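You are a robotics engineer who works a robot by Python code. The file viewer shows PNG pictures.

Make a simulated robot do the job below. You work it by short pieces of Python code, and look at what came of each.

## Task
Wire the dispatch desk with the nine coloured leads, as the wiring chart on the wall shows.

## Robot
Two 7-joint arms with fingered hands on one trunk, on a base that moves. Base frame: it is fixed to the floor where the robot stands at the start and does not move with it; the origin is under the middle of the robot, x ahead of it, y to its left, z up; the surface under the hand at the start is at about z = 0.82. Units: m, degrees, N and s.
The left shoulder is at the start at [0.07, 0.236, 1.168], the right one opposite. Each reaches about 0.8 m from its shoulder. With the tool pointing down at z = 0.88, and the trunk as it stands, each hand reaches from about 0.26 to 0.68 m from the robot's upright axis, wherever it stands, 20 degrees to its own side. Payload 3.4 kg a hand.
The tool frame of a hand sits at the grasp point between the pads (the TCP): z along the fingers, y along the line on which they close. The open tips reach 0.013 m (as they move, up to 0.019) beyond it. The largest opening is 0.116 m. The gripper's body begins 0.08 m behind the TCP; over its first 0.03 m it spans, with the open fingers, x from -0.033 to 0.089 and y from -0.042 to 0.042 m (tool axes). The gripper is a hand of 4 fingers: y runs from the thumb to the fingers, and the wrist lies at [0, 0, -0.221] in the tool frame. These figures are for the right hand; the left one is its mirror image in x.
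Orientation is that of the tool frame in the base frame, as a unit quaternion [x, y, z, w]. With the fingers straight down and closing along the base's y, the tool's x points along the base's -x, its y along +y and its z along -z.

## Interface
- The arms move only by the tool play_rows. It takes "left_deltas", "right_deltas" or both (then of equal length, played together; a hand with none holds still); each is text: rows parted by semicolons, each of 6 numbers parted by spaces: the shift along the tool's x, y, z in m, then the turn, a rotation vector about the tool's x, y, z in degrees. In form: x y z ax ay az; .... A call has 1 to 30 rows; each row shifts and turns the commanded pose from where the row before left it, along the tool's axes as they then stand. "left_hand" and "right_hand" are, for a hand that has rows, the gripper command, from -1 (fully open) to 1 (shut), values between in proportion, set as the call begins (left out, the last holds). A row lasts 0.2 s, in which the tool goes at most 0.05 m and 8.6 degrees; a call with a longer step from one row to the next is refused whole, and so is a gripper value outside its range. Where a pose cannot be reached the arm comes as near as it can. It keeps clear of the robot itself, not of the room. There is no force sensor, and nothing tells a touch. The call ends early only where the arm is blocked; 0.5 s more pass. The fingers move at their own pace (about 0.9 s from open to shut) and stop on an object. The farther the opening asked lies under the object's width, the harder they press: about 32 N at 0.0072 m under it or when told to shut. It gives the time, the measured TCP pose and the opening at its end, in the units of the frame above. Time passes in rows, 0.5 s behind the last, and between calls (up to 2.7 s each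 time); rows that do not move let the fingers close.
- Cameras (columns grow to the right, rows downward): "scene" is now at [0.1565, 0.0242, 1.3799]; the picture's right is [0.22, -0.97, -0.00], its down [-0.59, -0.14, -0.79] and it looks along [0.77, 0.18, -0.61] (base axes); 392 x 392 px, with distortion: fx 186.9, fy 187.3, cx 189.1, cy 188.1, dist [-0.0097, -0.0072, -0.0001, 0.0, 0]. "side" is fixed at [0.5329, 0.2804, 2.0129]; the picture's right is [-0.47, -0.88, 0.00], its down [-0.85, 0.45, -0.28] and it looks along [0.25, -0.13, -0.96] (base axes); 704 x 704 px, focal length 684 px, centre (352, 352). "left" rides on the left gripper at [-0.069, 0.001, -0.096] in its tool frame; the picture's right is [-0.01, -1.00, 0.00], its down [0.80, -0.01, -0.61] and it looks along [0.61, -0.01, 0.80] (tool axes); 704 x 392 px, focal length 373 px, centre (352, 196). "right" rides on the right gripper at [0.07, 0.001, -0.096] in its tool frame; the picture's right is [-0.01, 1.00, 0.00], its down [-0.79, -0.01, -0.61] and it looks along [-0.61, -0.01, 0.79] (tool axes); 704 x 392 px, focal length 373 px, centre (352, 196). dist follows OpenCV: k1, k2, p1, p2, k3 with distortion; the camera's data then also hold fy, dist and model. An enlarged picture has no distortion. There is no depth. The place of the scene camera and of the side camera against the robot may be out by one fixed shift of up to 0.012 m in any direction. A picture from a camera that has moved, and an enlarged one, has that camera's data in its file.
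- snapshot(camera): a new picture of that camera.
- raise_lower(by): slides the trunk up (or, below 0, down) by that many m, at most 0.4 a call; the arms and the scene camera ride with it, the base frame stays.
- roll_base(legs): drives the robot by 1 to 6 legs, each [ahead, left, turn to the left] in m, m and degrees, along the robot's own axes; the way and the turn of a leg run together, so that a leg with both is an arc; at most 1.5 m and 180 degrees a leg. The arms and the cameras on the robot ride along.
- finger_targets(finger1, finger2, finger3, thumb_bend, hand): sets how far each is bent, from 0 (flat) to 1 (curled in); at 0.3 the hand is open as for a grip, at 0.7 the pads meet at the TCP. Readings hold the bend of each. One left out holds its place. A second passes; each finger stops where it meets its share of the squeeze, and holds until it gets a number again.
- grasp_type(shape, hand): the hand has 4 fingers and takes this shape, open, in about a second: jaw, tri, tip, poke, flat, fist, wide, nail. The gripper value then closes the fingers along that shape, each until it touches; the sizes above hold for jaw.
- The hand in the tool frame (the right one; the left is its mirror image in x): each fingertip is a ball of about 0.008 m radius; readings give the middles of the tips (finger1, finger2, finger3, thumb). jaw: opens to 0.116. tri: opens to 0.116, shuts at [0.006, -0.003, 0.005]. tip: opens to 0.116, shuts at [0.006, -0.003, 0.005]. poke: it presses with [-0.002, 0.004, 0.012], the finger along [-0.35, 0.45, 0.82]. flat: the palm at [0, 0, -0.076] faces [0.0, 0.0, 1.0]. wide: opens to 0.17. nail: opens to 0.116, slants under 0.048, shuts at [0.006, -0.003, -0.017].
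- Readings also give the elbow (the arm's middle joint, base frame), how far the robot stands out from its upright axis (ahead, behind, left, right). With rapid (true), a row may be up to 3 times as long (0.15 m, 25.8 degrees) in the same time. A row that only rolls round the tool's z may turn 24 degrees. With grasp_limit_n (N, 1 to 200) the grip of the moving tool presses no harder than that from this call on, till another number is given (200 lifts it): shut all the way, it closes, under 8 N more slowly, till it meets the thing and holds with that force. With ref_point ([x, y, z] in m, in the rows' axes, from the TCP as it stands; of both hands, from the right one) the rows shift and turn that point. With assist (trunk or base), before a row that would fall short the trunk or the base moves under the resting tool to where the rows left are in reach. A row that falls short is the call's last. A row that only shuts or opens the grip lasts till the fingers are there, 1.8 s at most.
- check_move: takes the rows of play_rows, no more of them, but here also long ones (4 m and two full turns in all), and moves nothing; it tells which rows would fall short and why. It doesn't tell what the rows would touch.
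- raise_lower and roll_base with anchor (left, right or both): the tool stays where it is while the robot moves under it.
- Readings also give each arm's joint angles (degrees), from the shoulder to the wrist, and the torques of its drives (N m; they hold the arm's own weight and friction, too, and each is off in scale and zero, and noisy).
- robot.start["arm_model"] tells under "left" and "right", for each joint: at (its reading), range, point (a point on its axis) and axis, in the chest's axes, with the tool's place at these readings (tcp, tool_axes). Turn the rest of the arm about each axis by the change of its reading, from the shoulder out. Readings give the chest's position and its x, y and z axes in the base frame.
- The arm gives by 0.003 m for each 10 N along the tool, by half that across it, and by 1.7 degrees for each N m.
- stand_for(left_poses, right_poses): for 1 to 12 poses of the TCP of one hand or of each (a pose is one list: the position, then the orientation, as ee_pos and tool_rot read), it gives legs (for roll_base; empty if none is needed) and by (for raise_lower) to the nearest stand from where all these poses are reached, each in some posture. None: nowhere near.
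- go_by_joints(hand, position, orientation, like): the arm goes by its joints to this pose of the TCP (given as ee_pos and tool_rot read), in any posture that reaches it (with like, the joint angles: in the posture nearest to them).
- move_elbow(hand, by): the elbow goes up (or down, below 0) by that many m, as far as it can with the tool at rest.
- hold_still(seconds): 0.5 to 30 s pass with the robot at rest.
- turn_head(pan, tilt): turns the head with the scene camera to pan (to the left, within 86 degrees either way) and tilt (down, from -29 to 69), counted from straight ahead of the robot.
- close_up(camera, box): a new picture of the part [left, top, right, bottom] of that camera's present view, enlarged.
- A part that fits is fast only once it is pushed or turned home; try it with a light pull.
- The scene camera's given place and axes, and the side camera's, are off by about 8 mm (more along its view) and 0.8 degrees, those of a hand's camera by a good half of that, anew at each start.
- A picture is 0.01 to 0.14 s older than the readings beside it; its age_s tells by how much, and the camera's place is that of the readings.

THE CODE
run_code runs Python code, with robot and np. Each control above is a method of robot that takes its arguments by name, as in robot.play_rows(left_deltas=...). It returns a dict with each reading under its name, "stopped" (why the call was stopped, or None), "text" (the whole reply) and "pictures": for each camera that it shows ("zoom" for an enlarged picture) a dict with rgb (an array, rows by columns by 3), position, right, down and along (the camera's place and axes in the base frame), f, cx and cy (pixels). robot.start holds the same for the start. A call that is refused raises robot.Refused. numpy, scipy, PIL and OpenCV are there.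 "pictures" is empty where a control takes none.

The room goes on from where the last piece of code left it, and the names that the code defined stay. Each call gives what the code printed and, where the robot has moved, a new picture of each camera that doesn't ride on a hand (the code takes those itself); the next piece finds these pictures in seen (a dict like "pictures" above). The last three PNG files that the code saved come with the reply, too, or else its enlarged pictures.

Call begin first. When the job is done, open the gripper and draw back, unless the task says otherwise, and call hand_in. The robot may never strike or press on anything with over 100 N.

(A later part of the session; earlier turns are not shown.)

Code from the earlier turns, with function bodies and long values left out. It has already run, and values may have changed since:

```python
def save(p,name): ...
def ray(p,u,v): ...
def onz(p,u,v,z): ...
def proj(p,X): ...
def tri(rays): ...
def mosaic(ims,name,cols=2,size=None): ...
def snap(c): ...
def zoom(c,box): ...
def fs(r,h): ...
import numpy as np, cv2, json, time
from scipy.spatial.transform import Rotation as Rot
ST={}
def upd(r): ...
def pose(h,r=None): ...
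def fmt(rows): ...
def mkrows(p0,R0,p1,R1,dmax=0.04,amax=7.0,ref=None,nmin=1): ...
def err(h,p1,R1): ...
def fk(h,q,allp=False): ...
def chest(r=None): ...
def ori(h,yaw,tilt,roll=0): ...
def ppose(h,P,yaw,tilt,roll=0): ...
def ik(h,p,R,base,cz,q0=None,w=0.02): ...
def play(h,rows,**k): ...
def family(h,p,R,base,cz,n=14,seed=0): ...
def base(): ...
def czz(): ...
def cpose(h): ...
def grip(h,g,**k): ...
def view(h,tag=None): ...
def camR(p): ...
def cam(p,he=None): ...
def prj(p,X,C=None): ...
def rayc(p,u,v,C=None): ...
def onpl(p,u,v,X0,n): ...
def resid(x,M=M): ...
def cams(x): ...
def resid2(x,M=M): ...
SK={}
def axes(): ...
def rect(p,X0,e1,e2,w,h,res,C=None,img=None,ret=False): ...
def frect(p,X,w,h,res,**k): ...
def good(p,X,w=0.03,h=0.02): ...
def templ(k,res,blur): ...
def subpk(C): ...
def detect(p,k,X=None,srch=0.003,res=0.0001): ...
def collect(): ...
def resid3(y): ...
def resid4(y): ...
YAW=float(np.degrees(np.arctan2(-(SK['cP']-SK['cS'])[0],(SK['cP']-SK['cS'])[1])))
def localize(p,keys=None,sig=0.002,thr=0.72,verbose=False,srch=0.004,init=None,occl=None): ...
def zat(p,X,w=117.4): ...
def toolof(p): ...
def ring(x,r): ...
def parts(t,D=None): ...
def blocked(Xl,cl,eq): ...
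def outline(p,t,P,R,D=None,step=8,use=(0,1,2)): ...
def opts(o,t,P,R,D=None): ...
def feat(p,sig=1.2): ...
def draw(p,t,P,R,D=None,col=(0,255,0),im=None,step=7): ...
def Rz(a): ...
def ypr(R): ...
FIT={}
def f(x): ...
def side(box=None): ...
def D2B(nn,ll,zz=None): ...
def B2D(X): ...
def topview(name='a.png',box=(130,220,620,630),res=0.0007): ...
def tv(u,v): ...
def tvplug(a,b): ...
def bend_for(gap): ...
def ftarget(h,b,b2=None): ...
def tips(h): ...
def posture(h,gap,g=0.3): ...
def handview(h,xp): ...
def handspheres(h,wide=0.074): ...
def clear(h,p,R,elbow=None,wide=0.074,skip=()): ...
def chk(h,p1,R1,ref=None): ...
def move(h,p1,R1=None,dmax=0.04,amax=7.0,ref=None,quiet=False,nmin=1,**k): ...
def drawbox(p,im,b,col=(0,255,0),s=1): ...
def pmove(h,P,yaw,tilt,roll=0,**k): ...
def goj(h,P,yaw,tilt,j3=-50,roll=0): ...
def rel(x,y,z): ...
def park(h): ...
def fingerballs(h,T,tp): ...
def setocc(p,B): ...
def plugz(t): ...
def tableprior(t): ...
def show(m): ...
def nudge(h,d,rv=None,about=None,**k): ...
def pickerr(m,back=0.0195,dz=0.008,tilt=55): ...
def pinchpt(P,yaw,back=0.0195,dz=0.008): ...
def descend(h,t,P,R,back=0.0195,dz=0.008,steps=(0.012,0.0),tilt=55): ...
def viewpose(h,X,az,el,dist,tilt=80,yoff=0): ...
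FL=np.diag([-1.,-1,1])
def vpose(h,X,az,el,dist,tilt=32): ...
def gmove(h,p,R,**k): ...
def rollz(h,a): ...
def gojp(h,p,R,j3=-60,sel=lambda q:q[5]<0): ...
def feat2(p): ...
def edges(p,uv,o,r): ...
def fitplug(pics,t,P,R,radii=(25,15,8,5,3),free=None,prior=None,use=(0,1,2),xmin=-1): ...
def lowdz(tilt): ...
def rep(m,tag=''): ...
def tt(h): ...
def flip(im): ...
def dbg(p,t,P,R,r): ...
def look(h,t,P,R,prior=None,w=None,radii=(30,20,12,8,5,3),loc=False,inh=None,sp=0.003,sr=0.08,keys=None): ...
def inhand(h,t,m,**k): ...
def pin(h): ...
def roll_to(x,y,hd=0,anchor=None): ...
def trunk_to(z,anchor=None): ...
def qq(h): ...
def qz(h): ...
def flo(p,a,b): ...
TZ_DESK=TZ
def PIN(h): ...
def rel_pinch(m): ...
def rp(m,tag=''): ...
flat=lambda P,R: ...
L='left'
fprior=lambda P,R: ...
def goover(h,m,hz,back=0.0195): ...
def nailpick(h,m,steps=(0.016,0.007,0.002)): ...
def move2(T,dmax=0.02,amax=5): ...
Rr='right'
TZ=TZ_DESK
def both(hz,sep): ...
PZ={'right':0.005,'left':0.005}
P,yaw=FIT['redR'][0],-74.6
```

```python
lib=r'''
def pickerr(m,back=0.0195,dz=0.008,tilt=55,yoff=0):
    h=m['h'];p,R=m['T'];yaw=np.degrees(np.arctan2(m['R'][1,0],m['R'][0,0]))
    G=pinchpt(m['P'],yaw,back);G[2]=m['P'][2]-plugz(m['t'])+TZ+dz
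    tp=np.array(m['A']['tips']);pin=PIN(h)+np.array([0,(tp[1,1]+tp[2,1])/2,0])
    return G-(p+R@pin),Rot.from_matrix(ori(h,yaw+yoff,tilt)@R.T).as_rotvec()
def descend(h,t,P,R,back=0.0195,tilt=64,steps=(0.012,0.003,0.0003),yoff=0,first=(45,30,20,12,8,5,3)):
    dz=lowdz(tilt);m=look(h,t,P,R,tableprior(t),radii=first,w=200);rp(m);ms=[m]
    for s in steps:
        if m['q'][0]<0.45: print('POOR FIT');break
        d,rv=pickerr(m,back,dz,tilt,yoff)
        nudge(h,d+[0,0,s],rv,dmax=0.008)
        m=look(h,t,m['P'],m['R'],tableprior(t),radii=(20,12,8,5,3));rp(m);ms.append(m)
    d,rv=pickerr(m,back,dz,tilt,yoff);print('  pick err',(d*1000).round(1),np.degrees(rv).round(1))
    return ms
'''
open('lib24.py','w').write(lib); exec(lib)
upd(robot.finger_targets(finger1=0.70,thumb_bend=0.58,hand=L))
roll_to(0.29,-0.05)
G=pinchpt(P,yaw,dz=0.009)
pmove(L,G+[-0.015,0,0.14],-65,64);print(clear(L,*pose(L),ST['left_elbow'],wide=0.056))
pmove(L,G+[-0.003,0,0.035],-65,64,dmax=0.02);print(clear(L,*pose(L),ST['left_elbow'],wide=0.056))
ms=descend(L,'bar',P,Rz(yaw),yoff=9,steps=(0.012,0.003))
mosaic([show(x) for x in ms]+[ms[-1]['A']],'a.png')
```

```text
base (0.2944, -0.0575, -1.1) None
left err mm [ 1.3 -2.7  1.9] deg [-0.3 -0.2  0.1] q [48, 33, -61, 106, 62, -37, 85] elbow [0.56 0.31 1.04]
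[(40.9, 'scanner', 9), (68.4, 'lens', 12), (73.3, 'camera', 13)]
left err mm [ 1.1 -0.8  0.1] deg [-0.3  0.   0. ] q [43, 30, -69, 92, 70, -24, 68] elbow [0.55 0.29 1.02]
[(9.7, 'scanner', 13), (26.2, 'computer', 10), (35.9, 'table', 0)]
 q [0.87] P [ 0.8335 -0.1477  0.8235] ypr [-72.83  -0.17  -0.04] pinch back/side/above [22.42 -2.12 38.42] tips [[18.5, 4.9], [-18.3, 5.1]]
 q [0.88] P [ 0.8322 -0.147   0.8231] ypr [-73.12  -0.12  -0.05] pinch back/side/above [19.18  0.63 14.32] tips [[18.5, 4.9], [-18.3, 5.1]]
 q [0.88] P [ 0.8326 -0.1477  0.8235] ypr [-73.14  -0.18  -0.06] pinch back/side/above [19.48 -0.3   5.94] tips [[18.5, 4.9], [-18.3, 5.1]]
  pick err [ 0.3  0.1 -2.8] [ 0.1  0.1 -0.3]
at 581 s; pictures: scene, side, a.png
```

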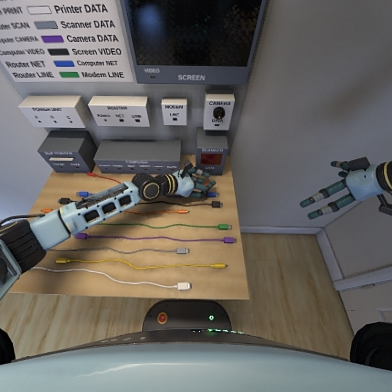

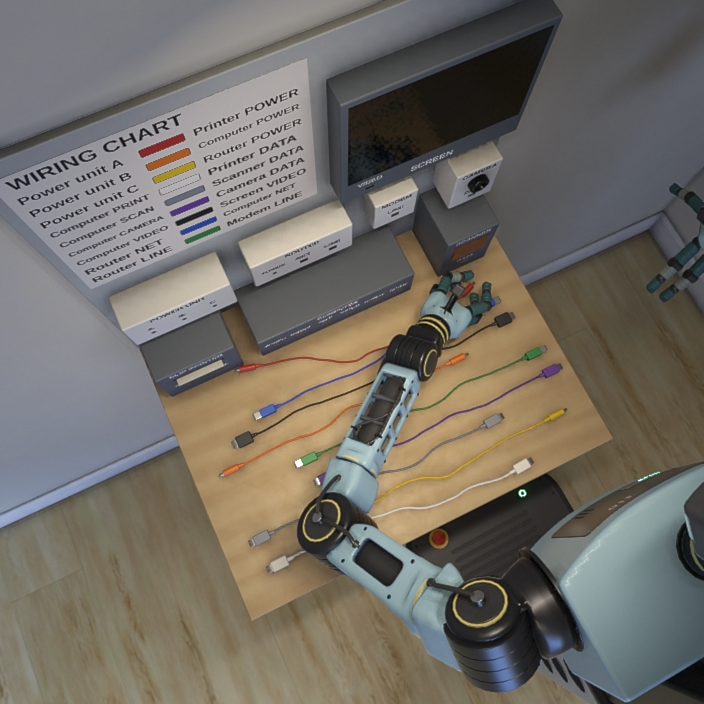

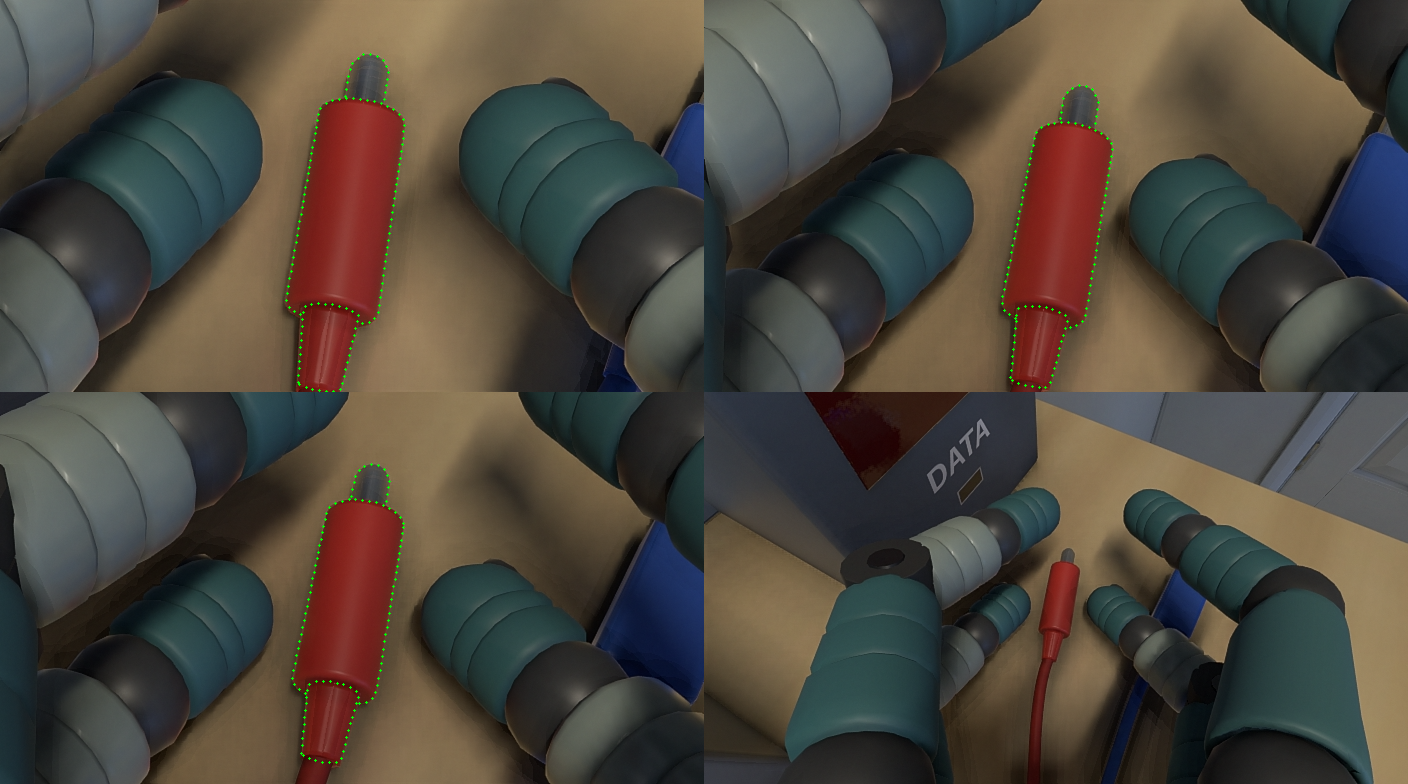

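```python
m=ms[-1];d,rv=pickerr(m,0.0195,lowdz(64),64,9);nudge(L,d+[0,0,-0.0002],rv)
m1=look(L,'bar',m['P'],m['R'],tableprior('bar'),radii=(12,8,5,3));rp(m1)
r=grip(L,1,grasp_limit_n=8);print(tips(L))
m2=look(L,'bar',m1['P'],m1['R'],tableprior('bar'),radii=(30,20,12,8,5,3));rp(m2)
nudge(L,np.array([-0.004,0.002,0.012]),dmax=0.006)
m3=inhand(L,'bar',m2,radii=(30,20,12,8,5,3));rp(m3)
mosaic([show(m1),show(m2),show(m3),m3['A']],'a.png')
```

```text
q [0.89] P [ 0.8327 -0.1469  0.8234] ypr [-73.06  -0.16  -0.06] pinch back/side/above [19.71  0.03  3.37] tips [[18.5, 4.9], [-18.3, 5.1]]
[[-0.0189  0.0036  0.0036]
 [ 0.0187  0.0117  0.0036]
 [ 0.0191 -0.0124  0.0043]
 [-0.0185 -0.0067  0.0034]]
 q [0.87] P [ 0.8333 -0.1455  0.824 ] ypr [-68.75   0.01  -0.03] pinch back/side/above [19.51 -0.14  2.98] tips [[11.7, 3.6], [-12.4, 4.3]]
 q [0.9] P [ 0.8289 -0.1424  0.8361] ypr [-68.07   0.29   0.02] pinch back/side/above [19.52 -0.1   3.18] tips [[11.7, 3.6], [-12.4, 4.3]]
at 585 s; pictures: scene, side, a.png
```

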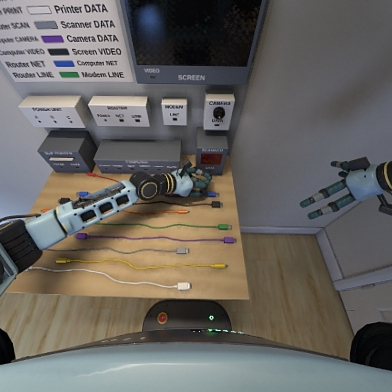

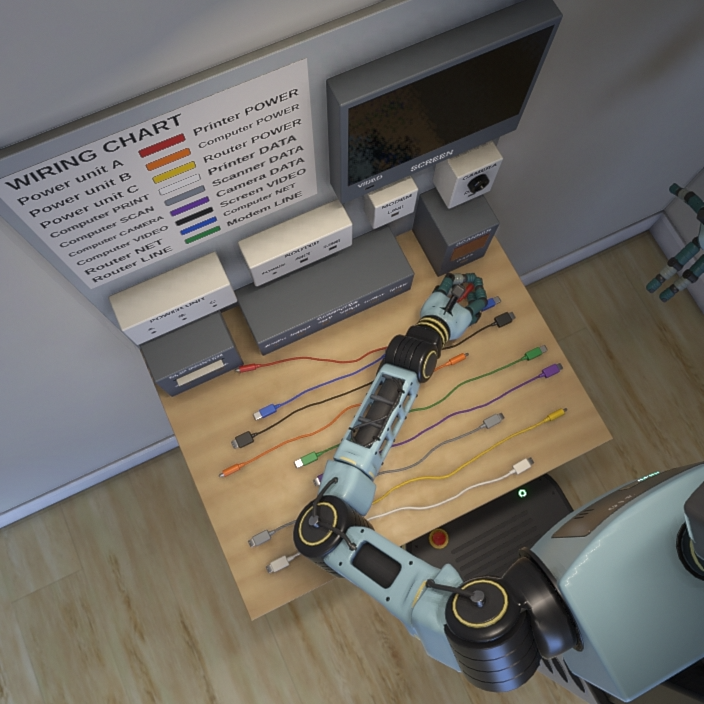

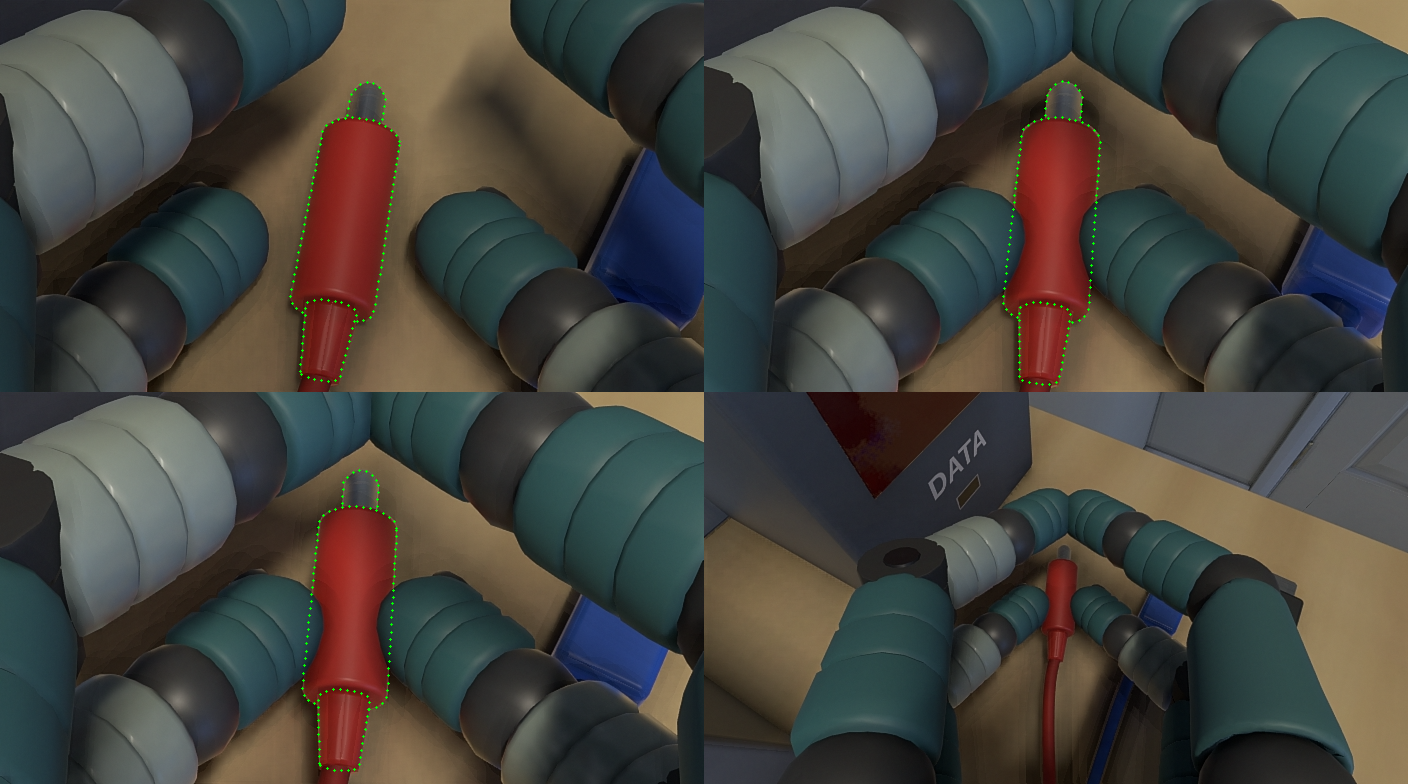

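```python
nudge(L,np.array([-0.03,0.03,0.05]),dmax=0.015)
pmove(L,D2B(0.76,-0.02,0.925),-85,64,dmax=0.02)
roll_to(0.12,-0.05)
m4=inhand(L,'bar',m3);rp(m4);print(B2D(pin(L)))
topview()
```

```text
left err mm [ 0.1 -0.7 -0.5] deg [-0.3  0.   0.2] q [43, 47, -60, 105, 108, -42, 32] elbow [0.52 0.36 1.05]
base (0.1224, -0.0487, -1.0) None
 q [0.91] P [ 0.5851 -0.0652  0.9216] ypr [-87.37  -2.16   0.05] pinch back/side/above [20.13  0.56  4.84] tips [[11.7, 3.6], [-11.1, 3.4]]
[ 0.5846 -0.0191  0.9252]
at 591 s; pictures: scene, side, a.png
```

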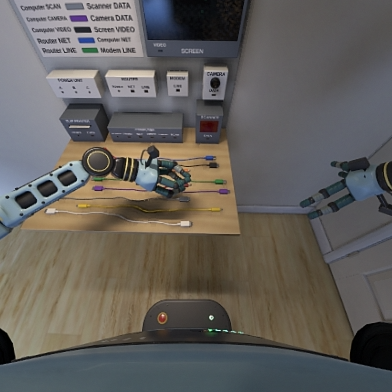

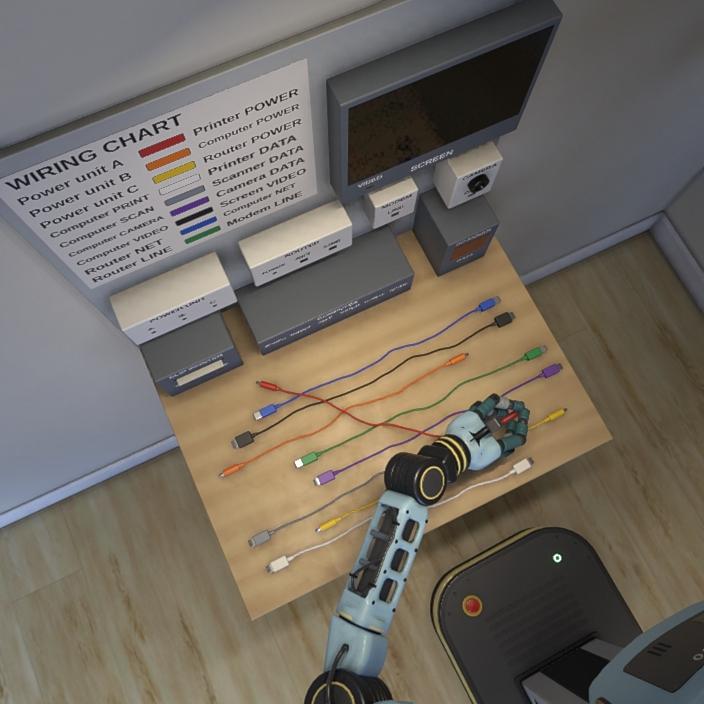

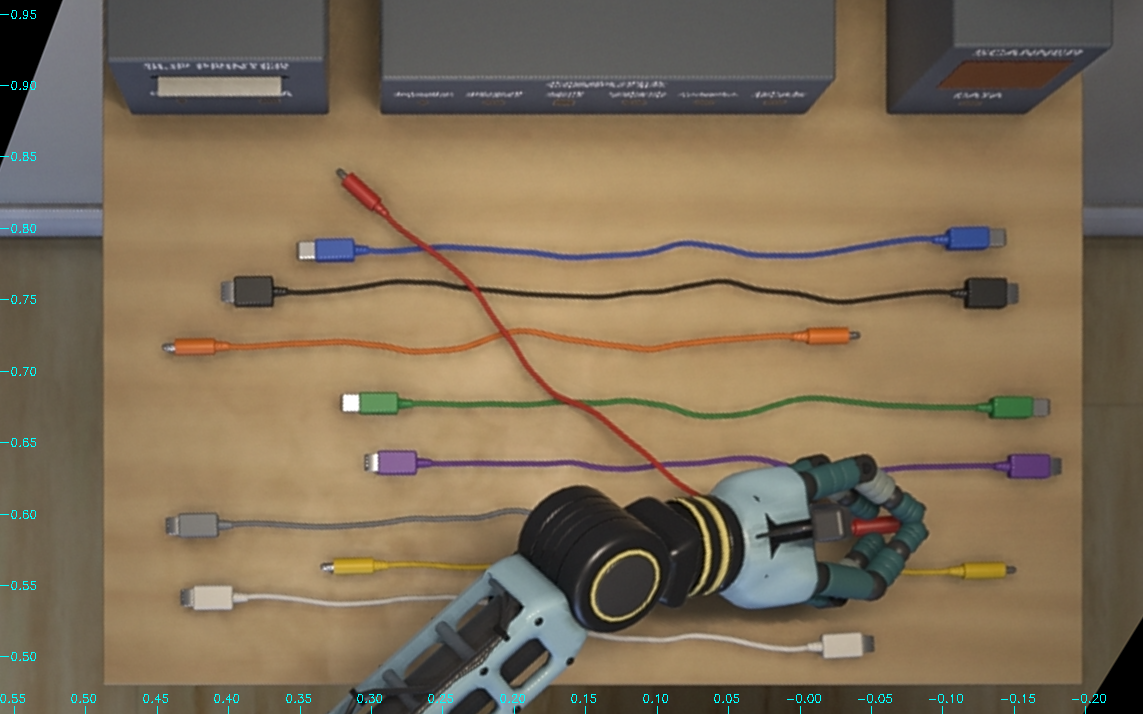

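```python
m5=inhand(L,'bar',m4);rp(m5)
pmove(L,D2B(0.585,0.03,0.86),-85,64,dmax=0.03)
m6=inhand(L,'bar',m5);rp(m6)
upd(robot.hold_still(seconds=5))
m7=inhand(L,'bar',m6);rp(m7)
mosaic([show(x) for x in (m3,m4,m5,m7)],'a.png')
```

```text
q [0.91] P [ 0.5849 -0.0651  0.9218] ypr [-87.4   -2.18   0.06] pinch back/side/above [20.11  0.54  4.78] tips [[11.7, 3.6], [-11.1, 3.4]]
left err mm [ 0.6 -1.5  1.2] deg [0.1 0.1 0.1] q [34, 49, -56, 96, 117, -46, 14] elbow [0.32 0.38 1.04]
 q [0.81] P [ 0.5861 -0.0148  0.8561] ypr [-86.75  -1.46   0.02] pinch back/side/above [19.77  0.57  4.2 ] tips [[11.7, 3.6], [-11.1, 3.4]]
 q [0.81] P [ 0.5861 -0.0147  0.8561] ypr [-86.72  -1.35   0.02] pinch back/side/above [19.73  0.57  4.1 ] tips [[11.7, 3.6], [-11.1, 3.4]]
at 598 s; pictures: scene, side, a.png
```

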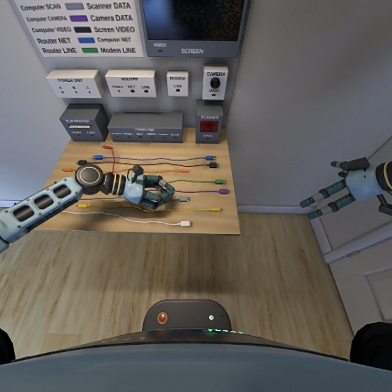

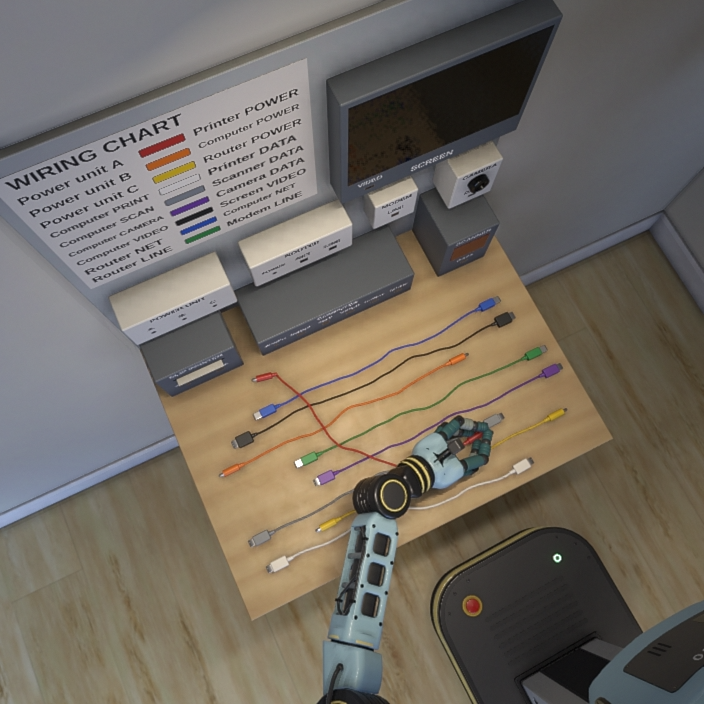

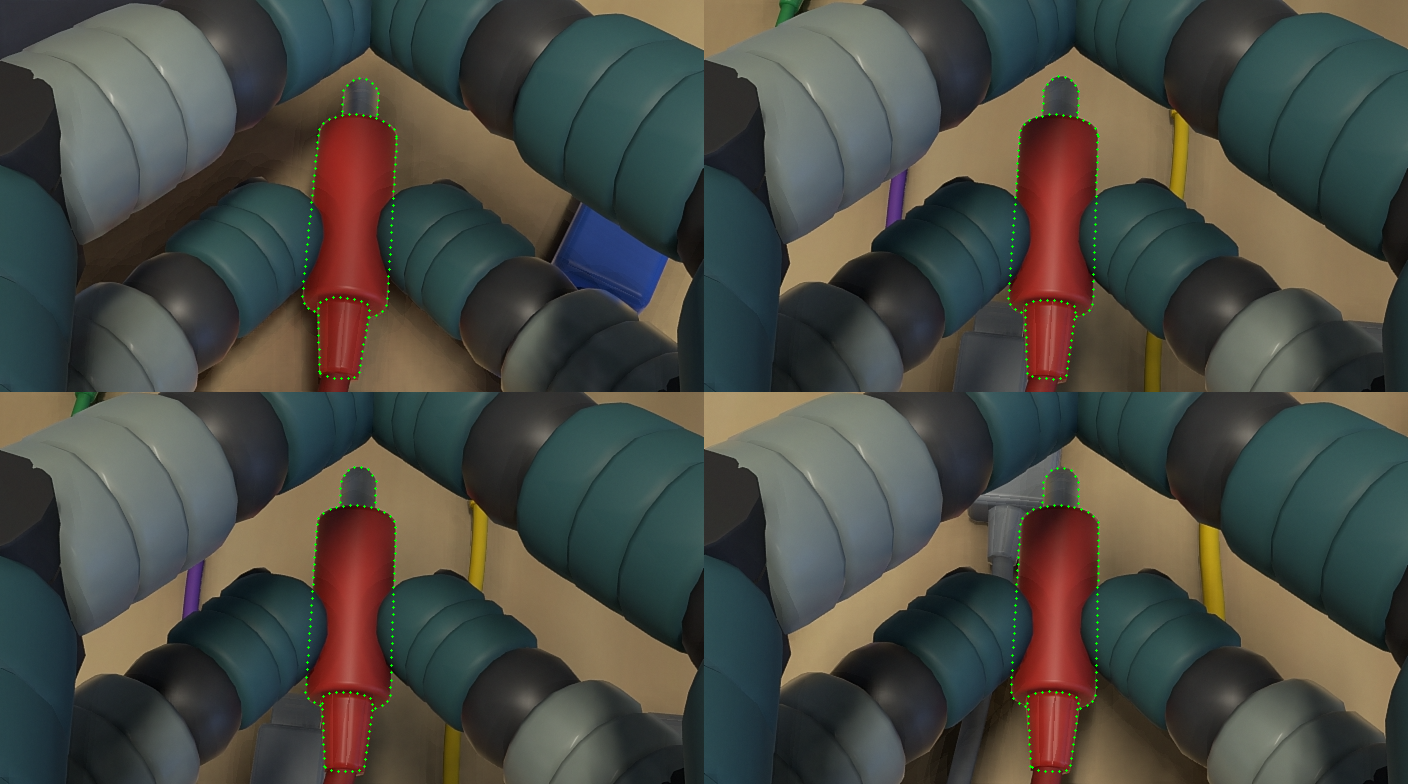

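```python
pmove(L,D2B(0.585,-0.02,0.92),-85,64,dmax=0.02)
roll_to(0.04,-0.06)
print(B2D(pin(L)))
pmove(L,D2B(0.50,0.08,0.98),-55,64,dmax=0.02)
roll_to(0.0,0.12)
print(B2D(pin(L)))
m8=inhand(L,'bar',m7);rp(m8)
topview()
```

```text
left err mm [-0.  -0.7 -0.3] deg [-0.2  0.1  0.1] q [43, 47, -61, 104, 108, -42, 32] elbow [0.35 0.37 1.05]
base (0.0422, -0.0551, -1.3) None
[ 0.5039 -0.0347  0.92  ]
left err mm [-0.2 -0.4 -1. ] deg [0.2 0.3 0.2] q [40, 78, -58, 131, 81, -19, 80] elbow [0.18 0.44 1.14]
base (0.0002, 0.115, -1.2) None
[0.4495 0.2515 0.982 ]
 q [0.92] P [0.4719 0.2164 0.9783] ypr [-57.79  -6.43   0.21] pinch back/side/above [19.79  0.46  5.65] tips [[11.7, 3.6], [-11.1, 3.4]]
at 606 s; pictures: scene, side, a.png
```

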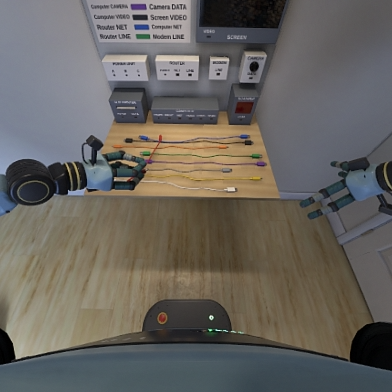

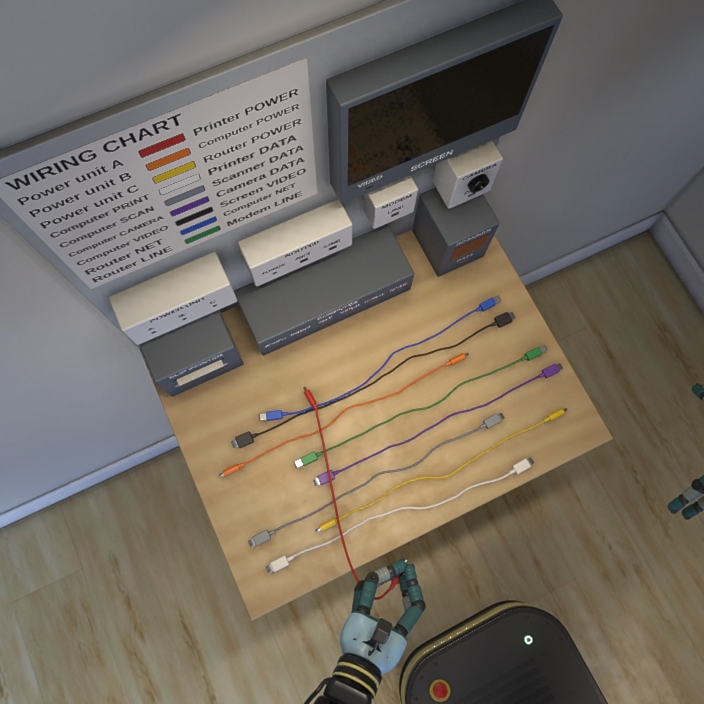

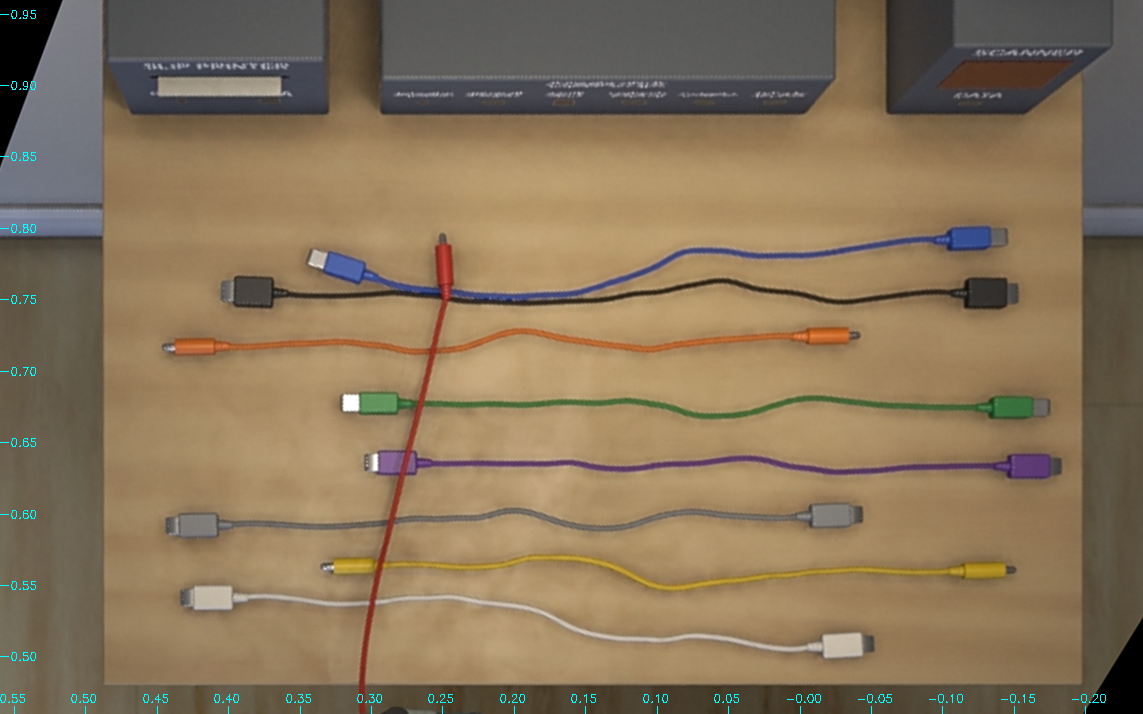

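```python
roll_to(0.12,0.17)
pmove(L,D2B(0.68,0.38,0.99),-25,64,dmax=0.025)
roll_to(0.22,0.17)
pmove(L,D2B(0.80,0.43,0.93),YAW,64,dmax=0.02)
m9=inhand(L,'bar',m8);rp(m9)
pmove(L,D2B(0.815,0.43,0.865),YAW,64,dmax=0.015)
m10=inhand(L,'bar',m9);rp(m10)
mosaic([show(m8),show(m10),m10['A']],'b.png')
topview()
X=SK['prP']-0.025*axes()[0]
pv,Rv=vpose(Rr,X,55,16,0.25,tilt=32);print(pv,clear(Rr,pv,Rv,wide=0.11))
for q,m_,el in family(Rr,pv,Rv,base(),czz(),n=8): print('   ',q.round(0),round(m_),el.round(2))
```

```text
base (0.1189, 0.1689, -1.1) None
left err mm [ 0.5  0.4 -1. ] deg [ 0.2 -0.   0.2] q [35, 64, -45, 121, 34, -38, 129] elbow [0.29 0.64 1.09]
base (0.2187, 0.1719, -1.3) None
left err mm [-2.3 -2.1 -1.5] deg [0.1 0.  0.1] q [24, 50, -40, 115, 3, -52, 148] elbow [0.39 0.6  1.03]
 q [0.1] P [0.8371 0.393  0.9261] ypr [-4.02 -5.99 -0.11] pinch back/side/above [18.14  0.29  5.28] tips [[5.2, 4.4], [-5.5, 4.8]]
left err mm [ 0.9 -0.8 -0.6] deg [0.  0.2 0. ] q [22, 44, -43, 103, -6, -44, 151] elbow [0.39 0.58 1.01]
 q [0.0] P [0.8517 0.3909 0.8624] ypr [-3.9  -6.06 -0.1 ] pinch back/side/above [18.14  0.29  5.28] tips [[5.2, 4.4], [-5.5, 4.8]]
[0.7975 0.2833 0.8785] [(28.5, 'computer', 5), (54.1, 'table', 4), (57.4, 'printer', 2)]
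    [  97.   -7. -130.   60.  -60.   28.   90.] 16 [ 0.56 -0.02  1.21]
    [  97.   -7. -130.   60.  119.  -28.  -90.] 16 [ 0.56 -0.02  1.21]
    [  86.   -1. -111.   60.  -85.   38.   96.] 22 [ 0.56 -0.04  1.17]
    [  86.   -1. -111.   60.   95.  -38.  -84.] 22 [ 0.56 -0.04  1.17]
    [  75.    2.  -93.   60. -103.   48.   95.] 25 [ 0.55 -0.05  1.12]
    [ 75.   2. -93.  60.  76. -48. -85.] 25 [ 0.55 -0.05  1.12]
    [  64.    0.  -74.   60. -120.   58.   90.] 23 [ 0.54 -0.05  1.08]
    [ 64.   0. -74.  60.  60. -58. -90.] 23 [ 0.54 -0.05  1.08]
    [  54.   -4.  -56.   60. -136.   66.   83.] 19 [ 0.51 -0.03  1.05]
    [ 54.  -4. -56.  60.  44. -66. -97.] 19 [ 0.51 -0.03  1.05]
    [  45.  -13.  -37.   60. -153.   72.   73.] 10 [0.49 0.01 1.02]
    [  45.  -13.  -37.   60.   27.  -72. -107.] 10 [0.49 0.01 1.02]
at 619 s; pictures: scene, side, b.png, a.png
```

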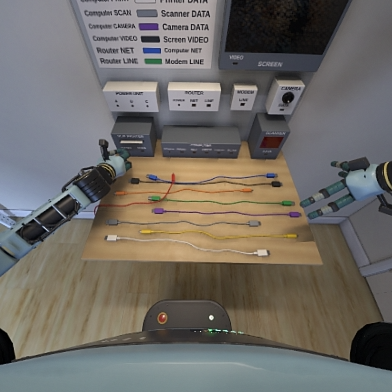

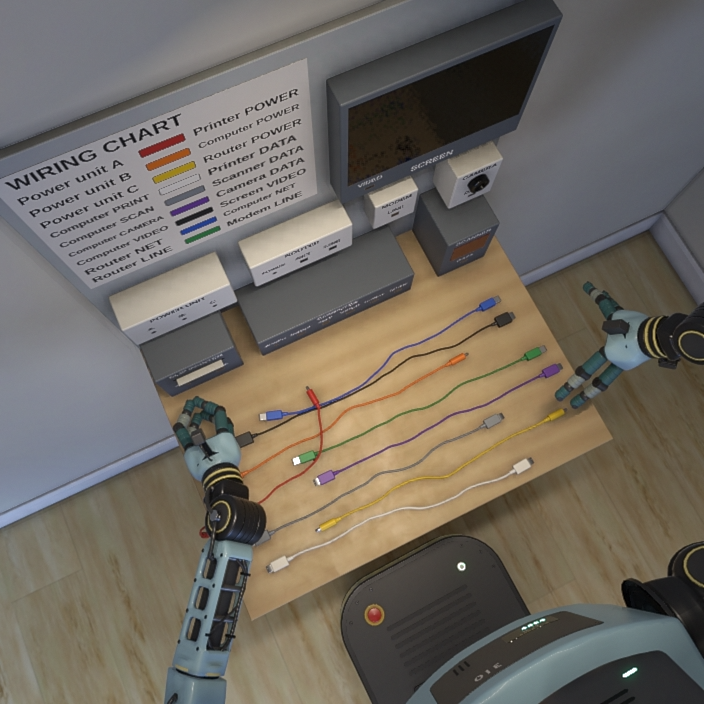

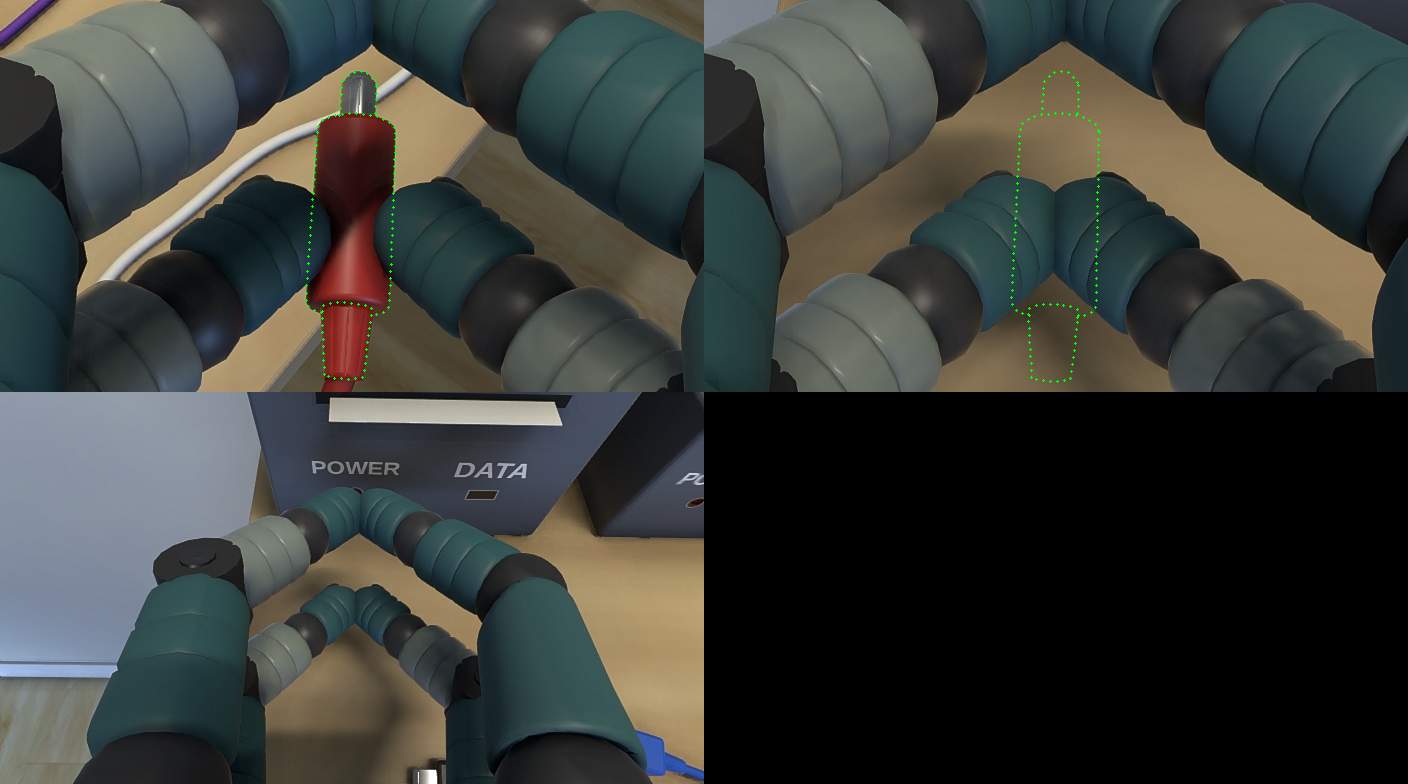

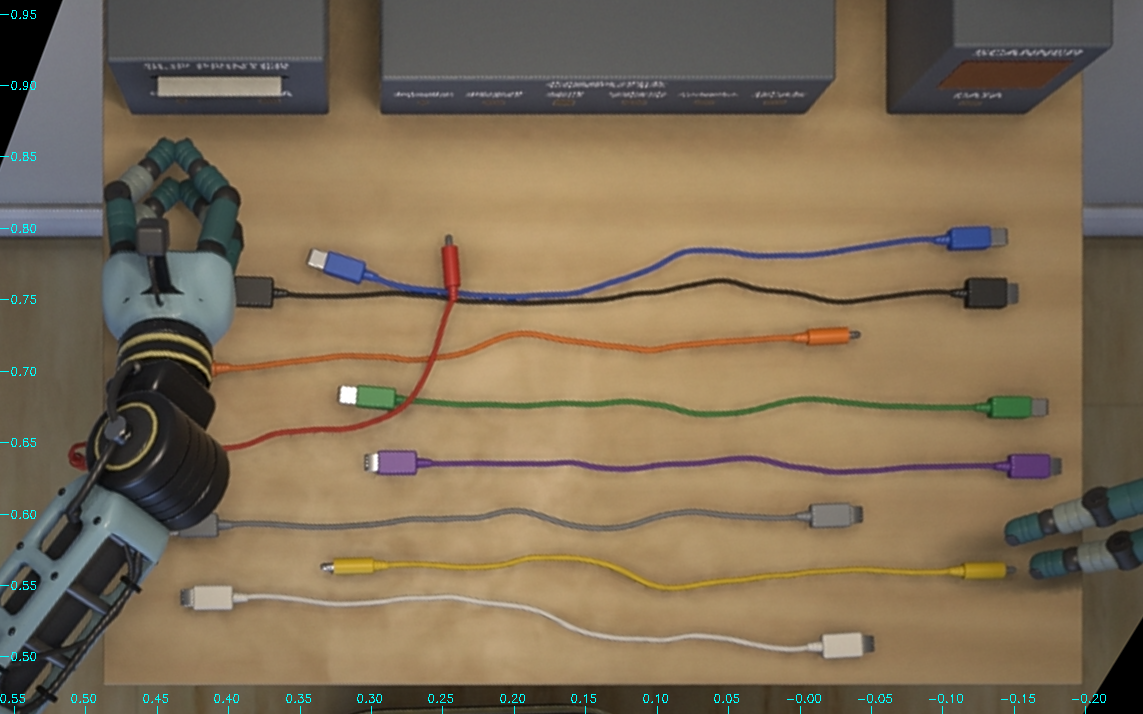

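```python
pmove(L,D2B(0.78,0.50,1.0),YAW,60,dmax=0.03)
roll_to(0.10,0.30)
topview()
save(side([170,470,290,590]),'b.png')
```

```text
left err mm [-0.8 -0.7 -1.1] deg [ 0.   0.2 -0. ] q [29, 70, -35, 121, 28, -52, 144] elbow [0.37 0.66 1.11]
base (0.0972, 0.301, -1.1) None
at 623 s; pictures: scene, side, a.png, b.png
```

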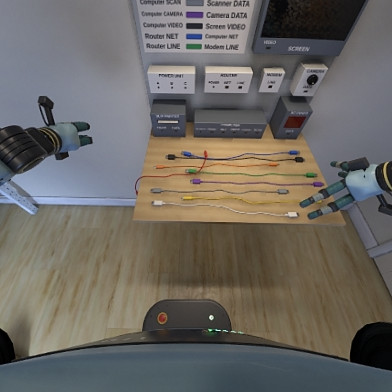

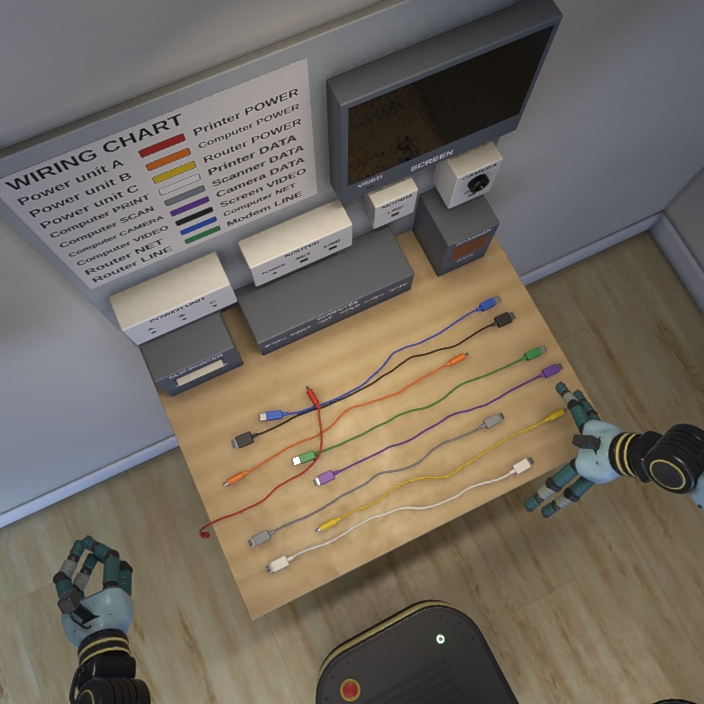

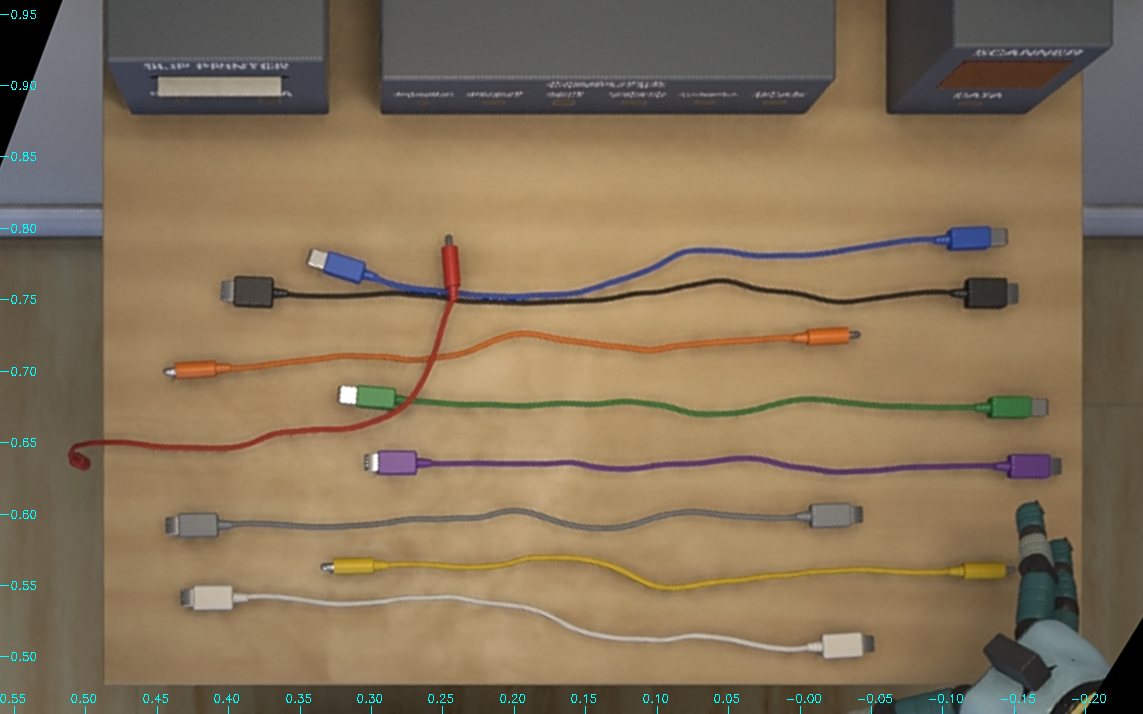

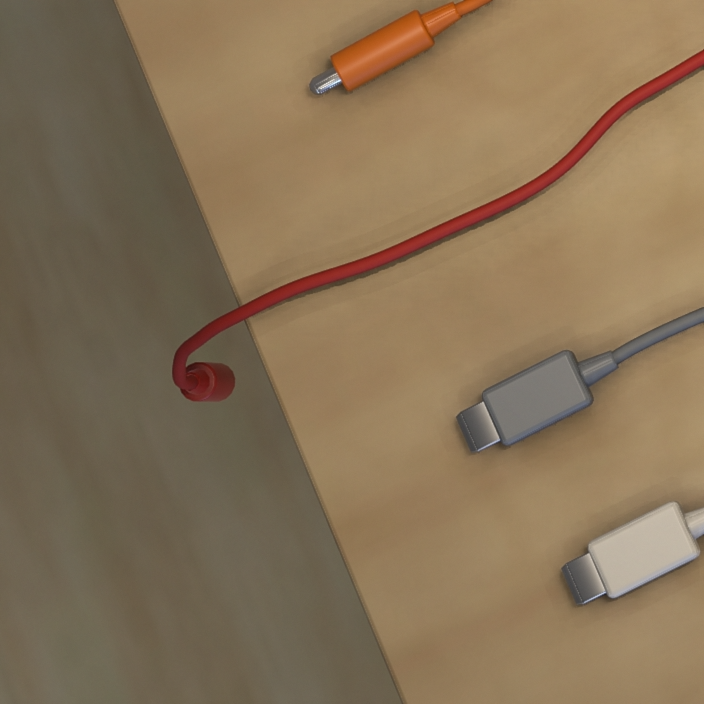

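```python
lib=r'''
def nori(h,yaw,tilt=0): return ori(h,yaw,tilt)@FL
def npose(h,P,yaw,tilt=0):
    R=nori(h,yaw,tilt);return np.array(P,float)-R@PIN(h),R
def nmove(h,P,yaw,tilt=0,**k): return gmove(h,*npose(h,P,yaw,tilt),ref=PIN(h),**k)
def nmode(h,gap=0.023):
    PZ[h]=-0.018;upd(robot.grasp_type(shape='nail',hand=h));grip(h,1-2*gap/0.116,grasp_limit_n=200);print('tips',(tips(h)*1000).round(1).tolist())
def nover(h,m,hz,back=0.021,yoff=0,prior=None):
    p,R=m['T'];yw=ypr(m['R'])[0];G=m['P']-back*m['R'][:,0]+[0,0,hz]
    tp=np.array(m['A']['tips']);c=PIN(h)+[0,tp[:,1].mean(),0]
    nudge(h,G-(p+R@c),Rot.from_matrix(nori(h,yw+yoff)@R.T).as_rotvec(),dmax=0.008)
    m=look(h,m['t'],m['P'],m['R'],prior or tableprior(m['t']),radii=(20,12,8,5,3));rp(m);return m
'''
open('lib25.py','w').write(lib); exec(lib)
P,yaw=tvplug((449,246),(453,298));P[2]=plugz('bar');print(P,yaw)
nmode(L,0.024)
roll_to(0.12,0.02)
gojp(L,*npose(L,rel(0.5,0.2,0.98),yaw),j3=-70)
roll_to(0.27,0.0)
G=pinchpt(P,yaw,0.021,0.0105)
nmove(L,G+[0,0,0.035],yaw-5,dmax=0.03)
m=look(L,'bar',P,Rz(yaw),tableprior('bar'),radii=(45,30,20,12,8,5,3),w=240);rp(m)
m=nover(L,m,0.014,yoff=-5)
mosaic([m['A'],show(m)],'a.png')
```

```text
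[0.7975 0.21   0.8248] 1.8413308445094736
tips [[-19.2, 19.6, -17.7], [19.1, 19.3, -18.4], [18.6, -19.5, -18.1], [-18.9, -19.3, -18.0]]
base (0.1189, 0.0259, -1.0) None
left goj None [72, 48, -70, 103, 79, -99, -35] [-0.7  0.4 -0.5] [0.4  0.44 1.14]
base (0.2741, -0.0024, -1.0) None
left err mm [ 2.  -0.2  0.1] deg [-0.1 -0.1  0. ] q [61, 48, -75, 97, 70, -85, -45] elbow [0.53 0.42 1.1 ]
 q [0.77] P [0.798  0.2079 0.8244] ypr [ 1.95  0.56 -0.01] pinch back/side/above [23.49  1.42 39.62] tips [[20.5, -17.4], [-19.9, -16.7]]
 q [0.71] P [0.7962 0.2086 0.824 ] ypr [ 1.98  0.71 -0.03] pinch back/side/above [20.82  0.5  12.35] tips [[20.5, -17.4], [-19.9, -16.7]]
at 636 s; pictures: scene, side, a.png
```

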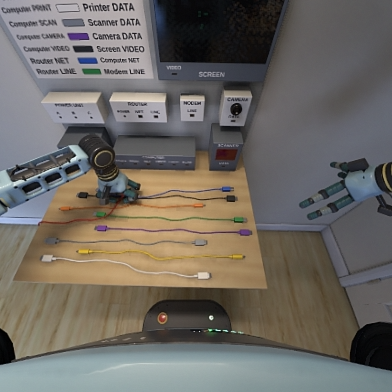

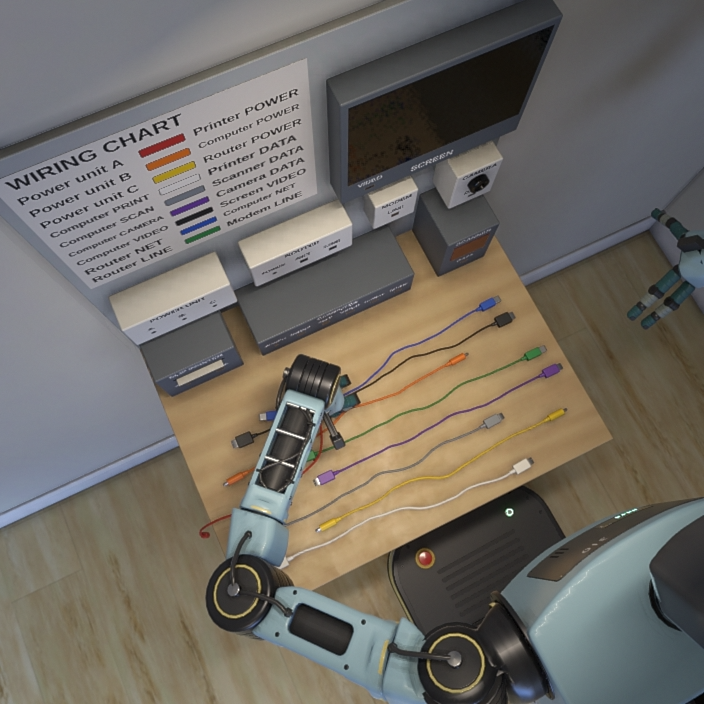

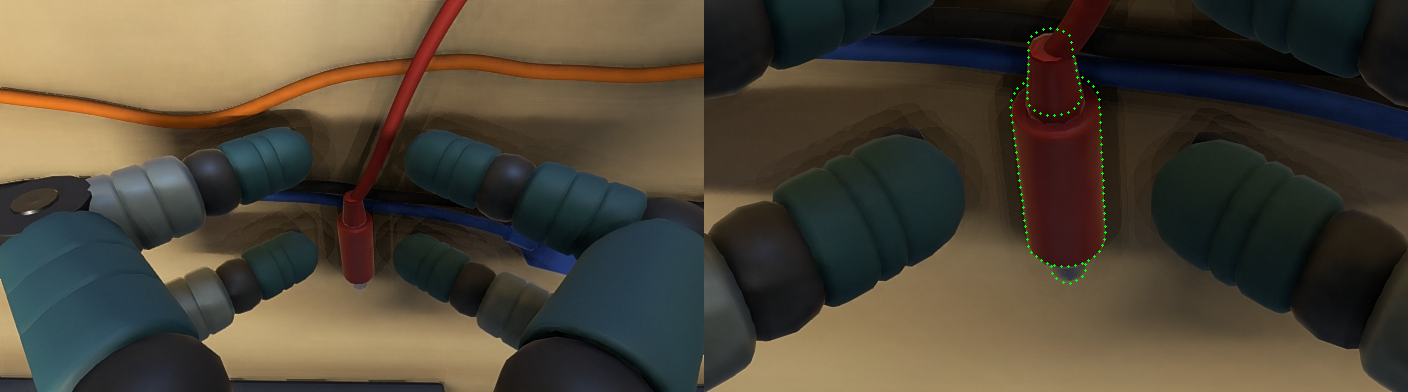

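```python
soft=lambda P,R:[(P[2]-plugz('bar'))/0.0008,R[2,0]/0.05]
m=nover(L,m,0.007,yoff=-7,prior=soft)
m=nover(L,m,0.002,yoff=-7,prior=soft)
grip(L,1,grasp_limit_n=5);print((tips(L)*1000).round(1).tolist())
m2=look(L,'bar',m['P'],m['R'],soft);rp(m2)
nudge(L,np.array([0.0,0,0.016]),dmax=0.008)
m3=inhand(L,'bar',m2);rp(m3);print((tips(L)*1000).round(1).tolist())
mosaic([m2['A'],show(m2),m3['A'],show(m3)],'a.png')
```

```text
q [0.82] P [0.797  0.2094 0.8252] ypr [ 1.92  3.18 -0.02] pinch back/side/above [21.39 -0.49  5.26] tips [[20.5, -17.4], [-19.9, -16.7]]
 q [0.82] P [0.7975 0.2087 0.8245] ypr [ 1.87  3.21 -0.01] pinch back/side/above [20.66  0.17  2.77] tips [[20.5, -17.4], [-19.9, -16.7]]
[[-18.5, 11.3, -18.2], [18.6, 11.5, -16.0], [18.6, -11.9, -16.9], [-19.1, -10.0, -18.1]]
 q [0.77] P [0.798  0.2076 0.8249] ypr [-2.27  2.53 -0.23] pinch back/side/above [20.15  0.09  3.35] tips [[12.1, -17.9], [-12.3, -18.2]]
 q [0.82] P [0.7993 0.2098 0.8396] ypr [-2.42  2.62 -0.29] pinch back/side/above [20.49  0.09  3.84] tips [[12.1, -17.9], [-12.3, -18.2]]
[[-19.1, 8.9, -18.8], [20.4, 12.1, -17.9], [19.5, -12.3, -18.2], [-18.8, -8.2, -17.5]]
at 641 s; pictures: scene, side, a.png
```

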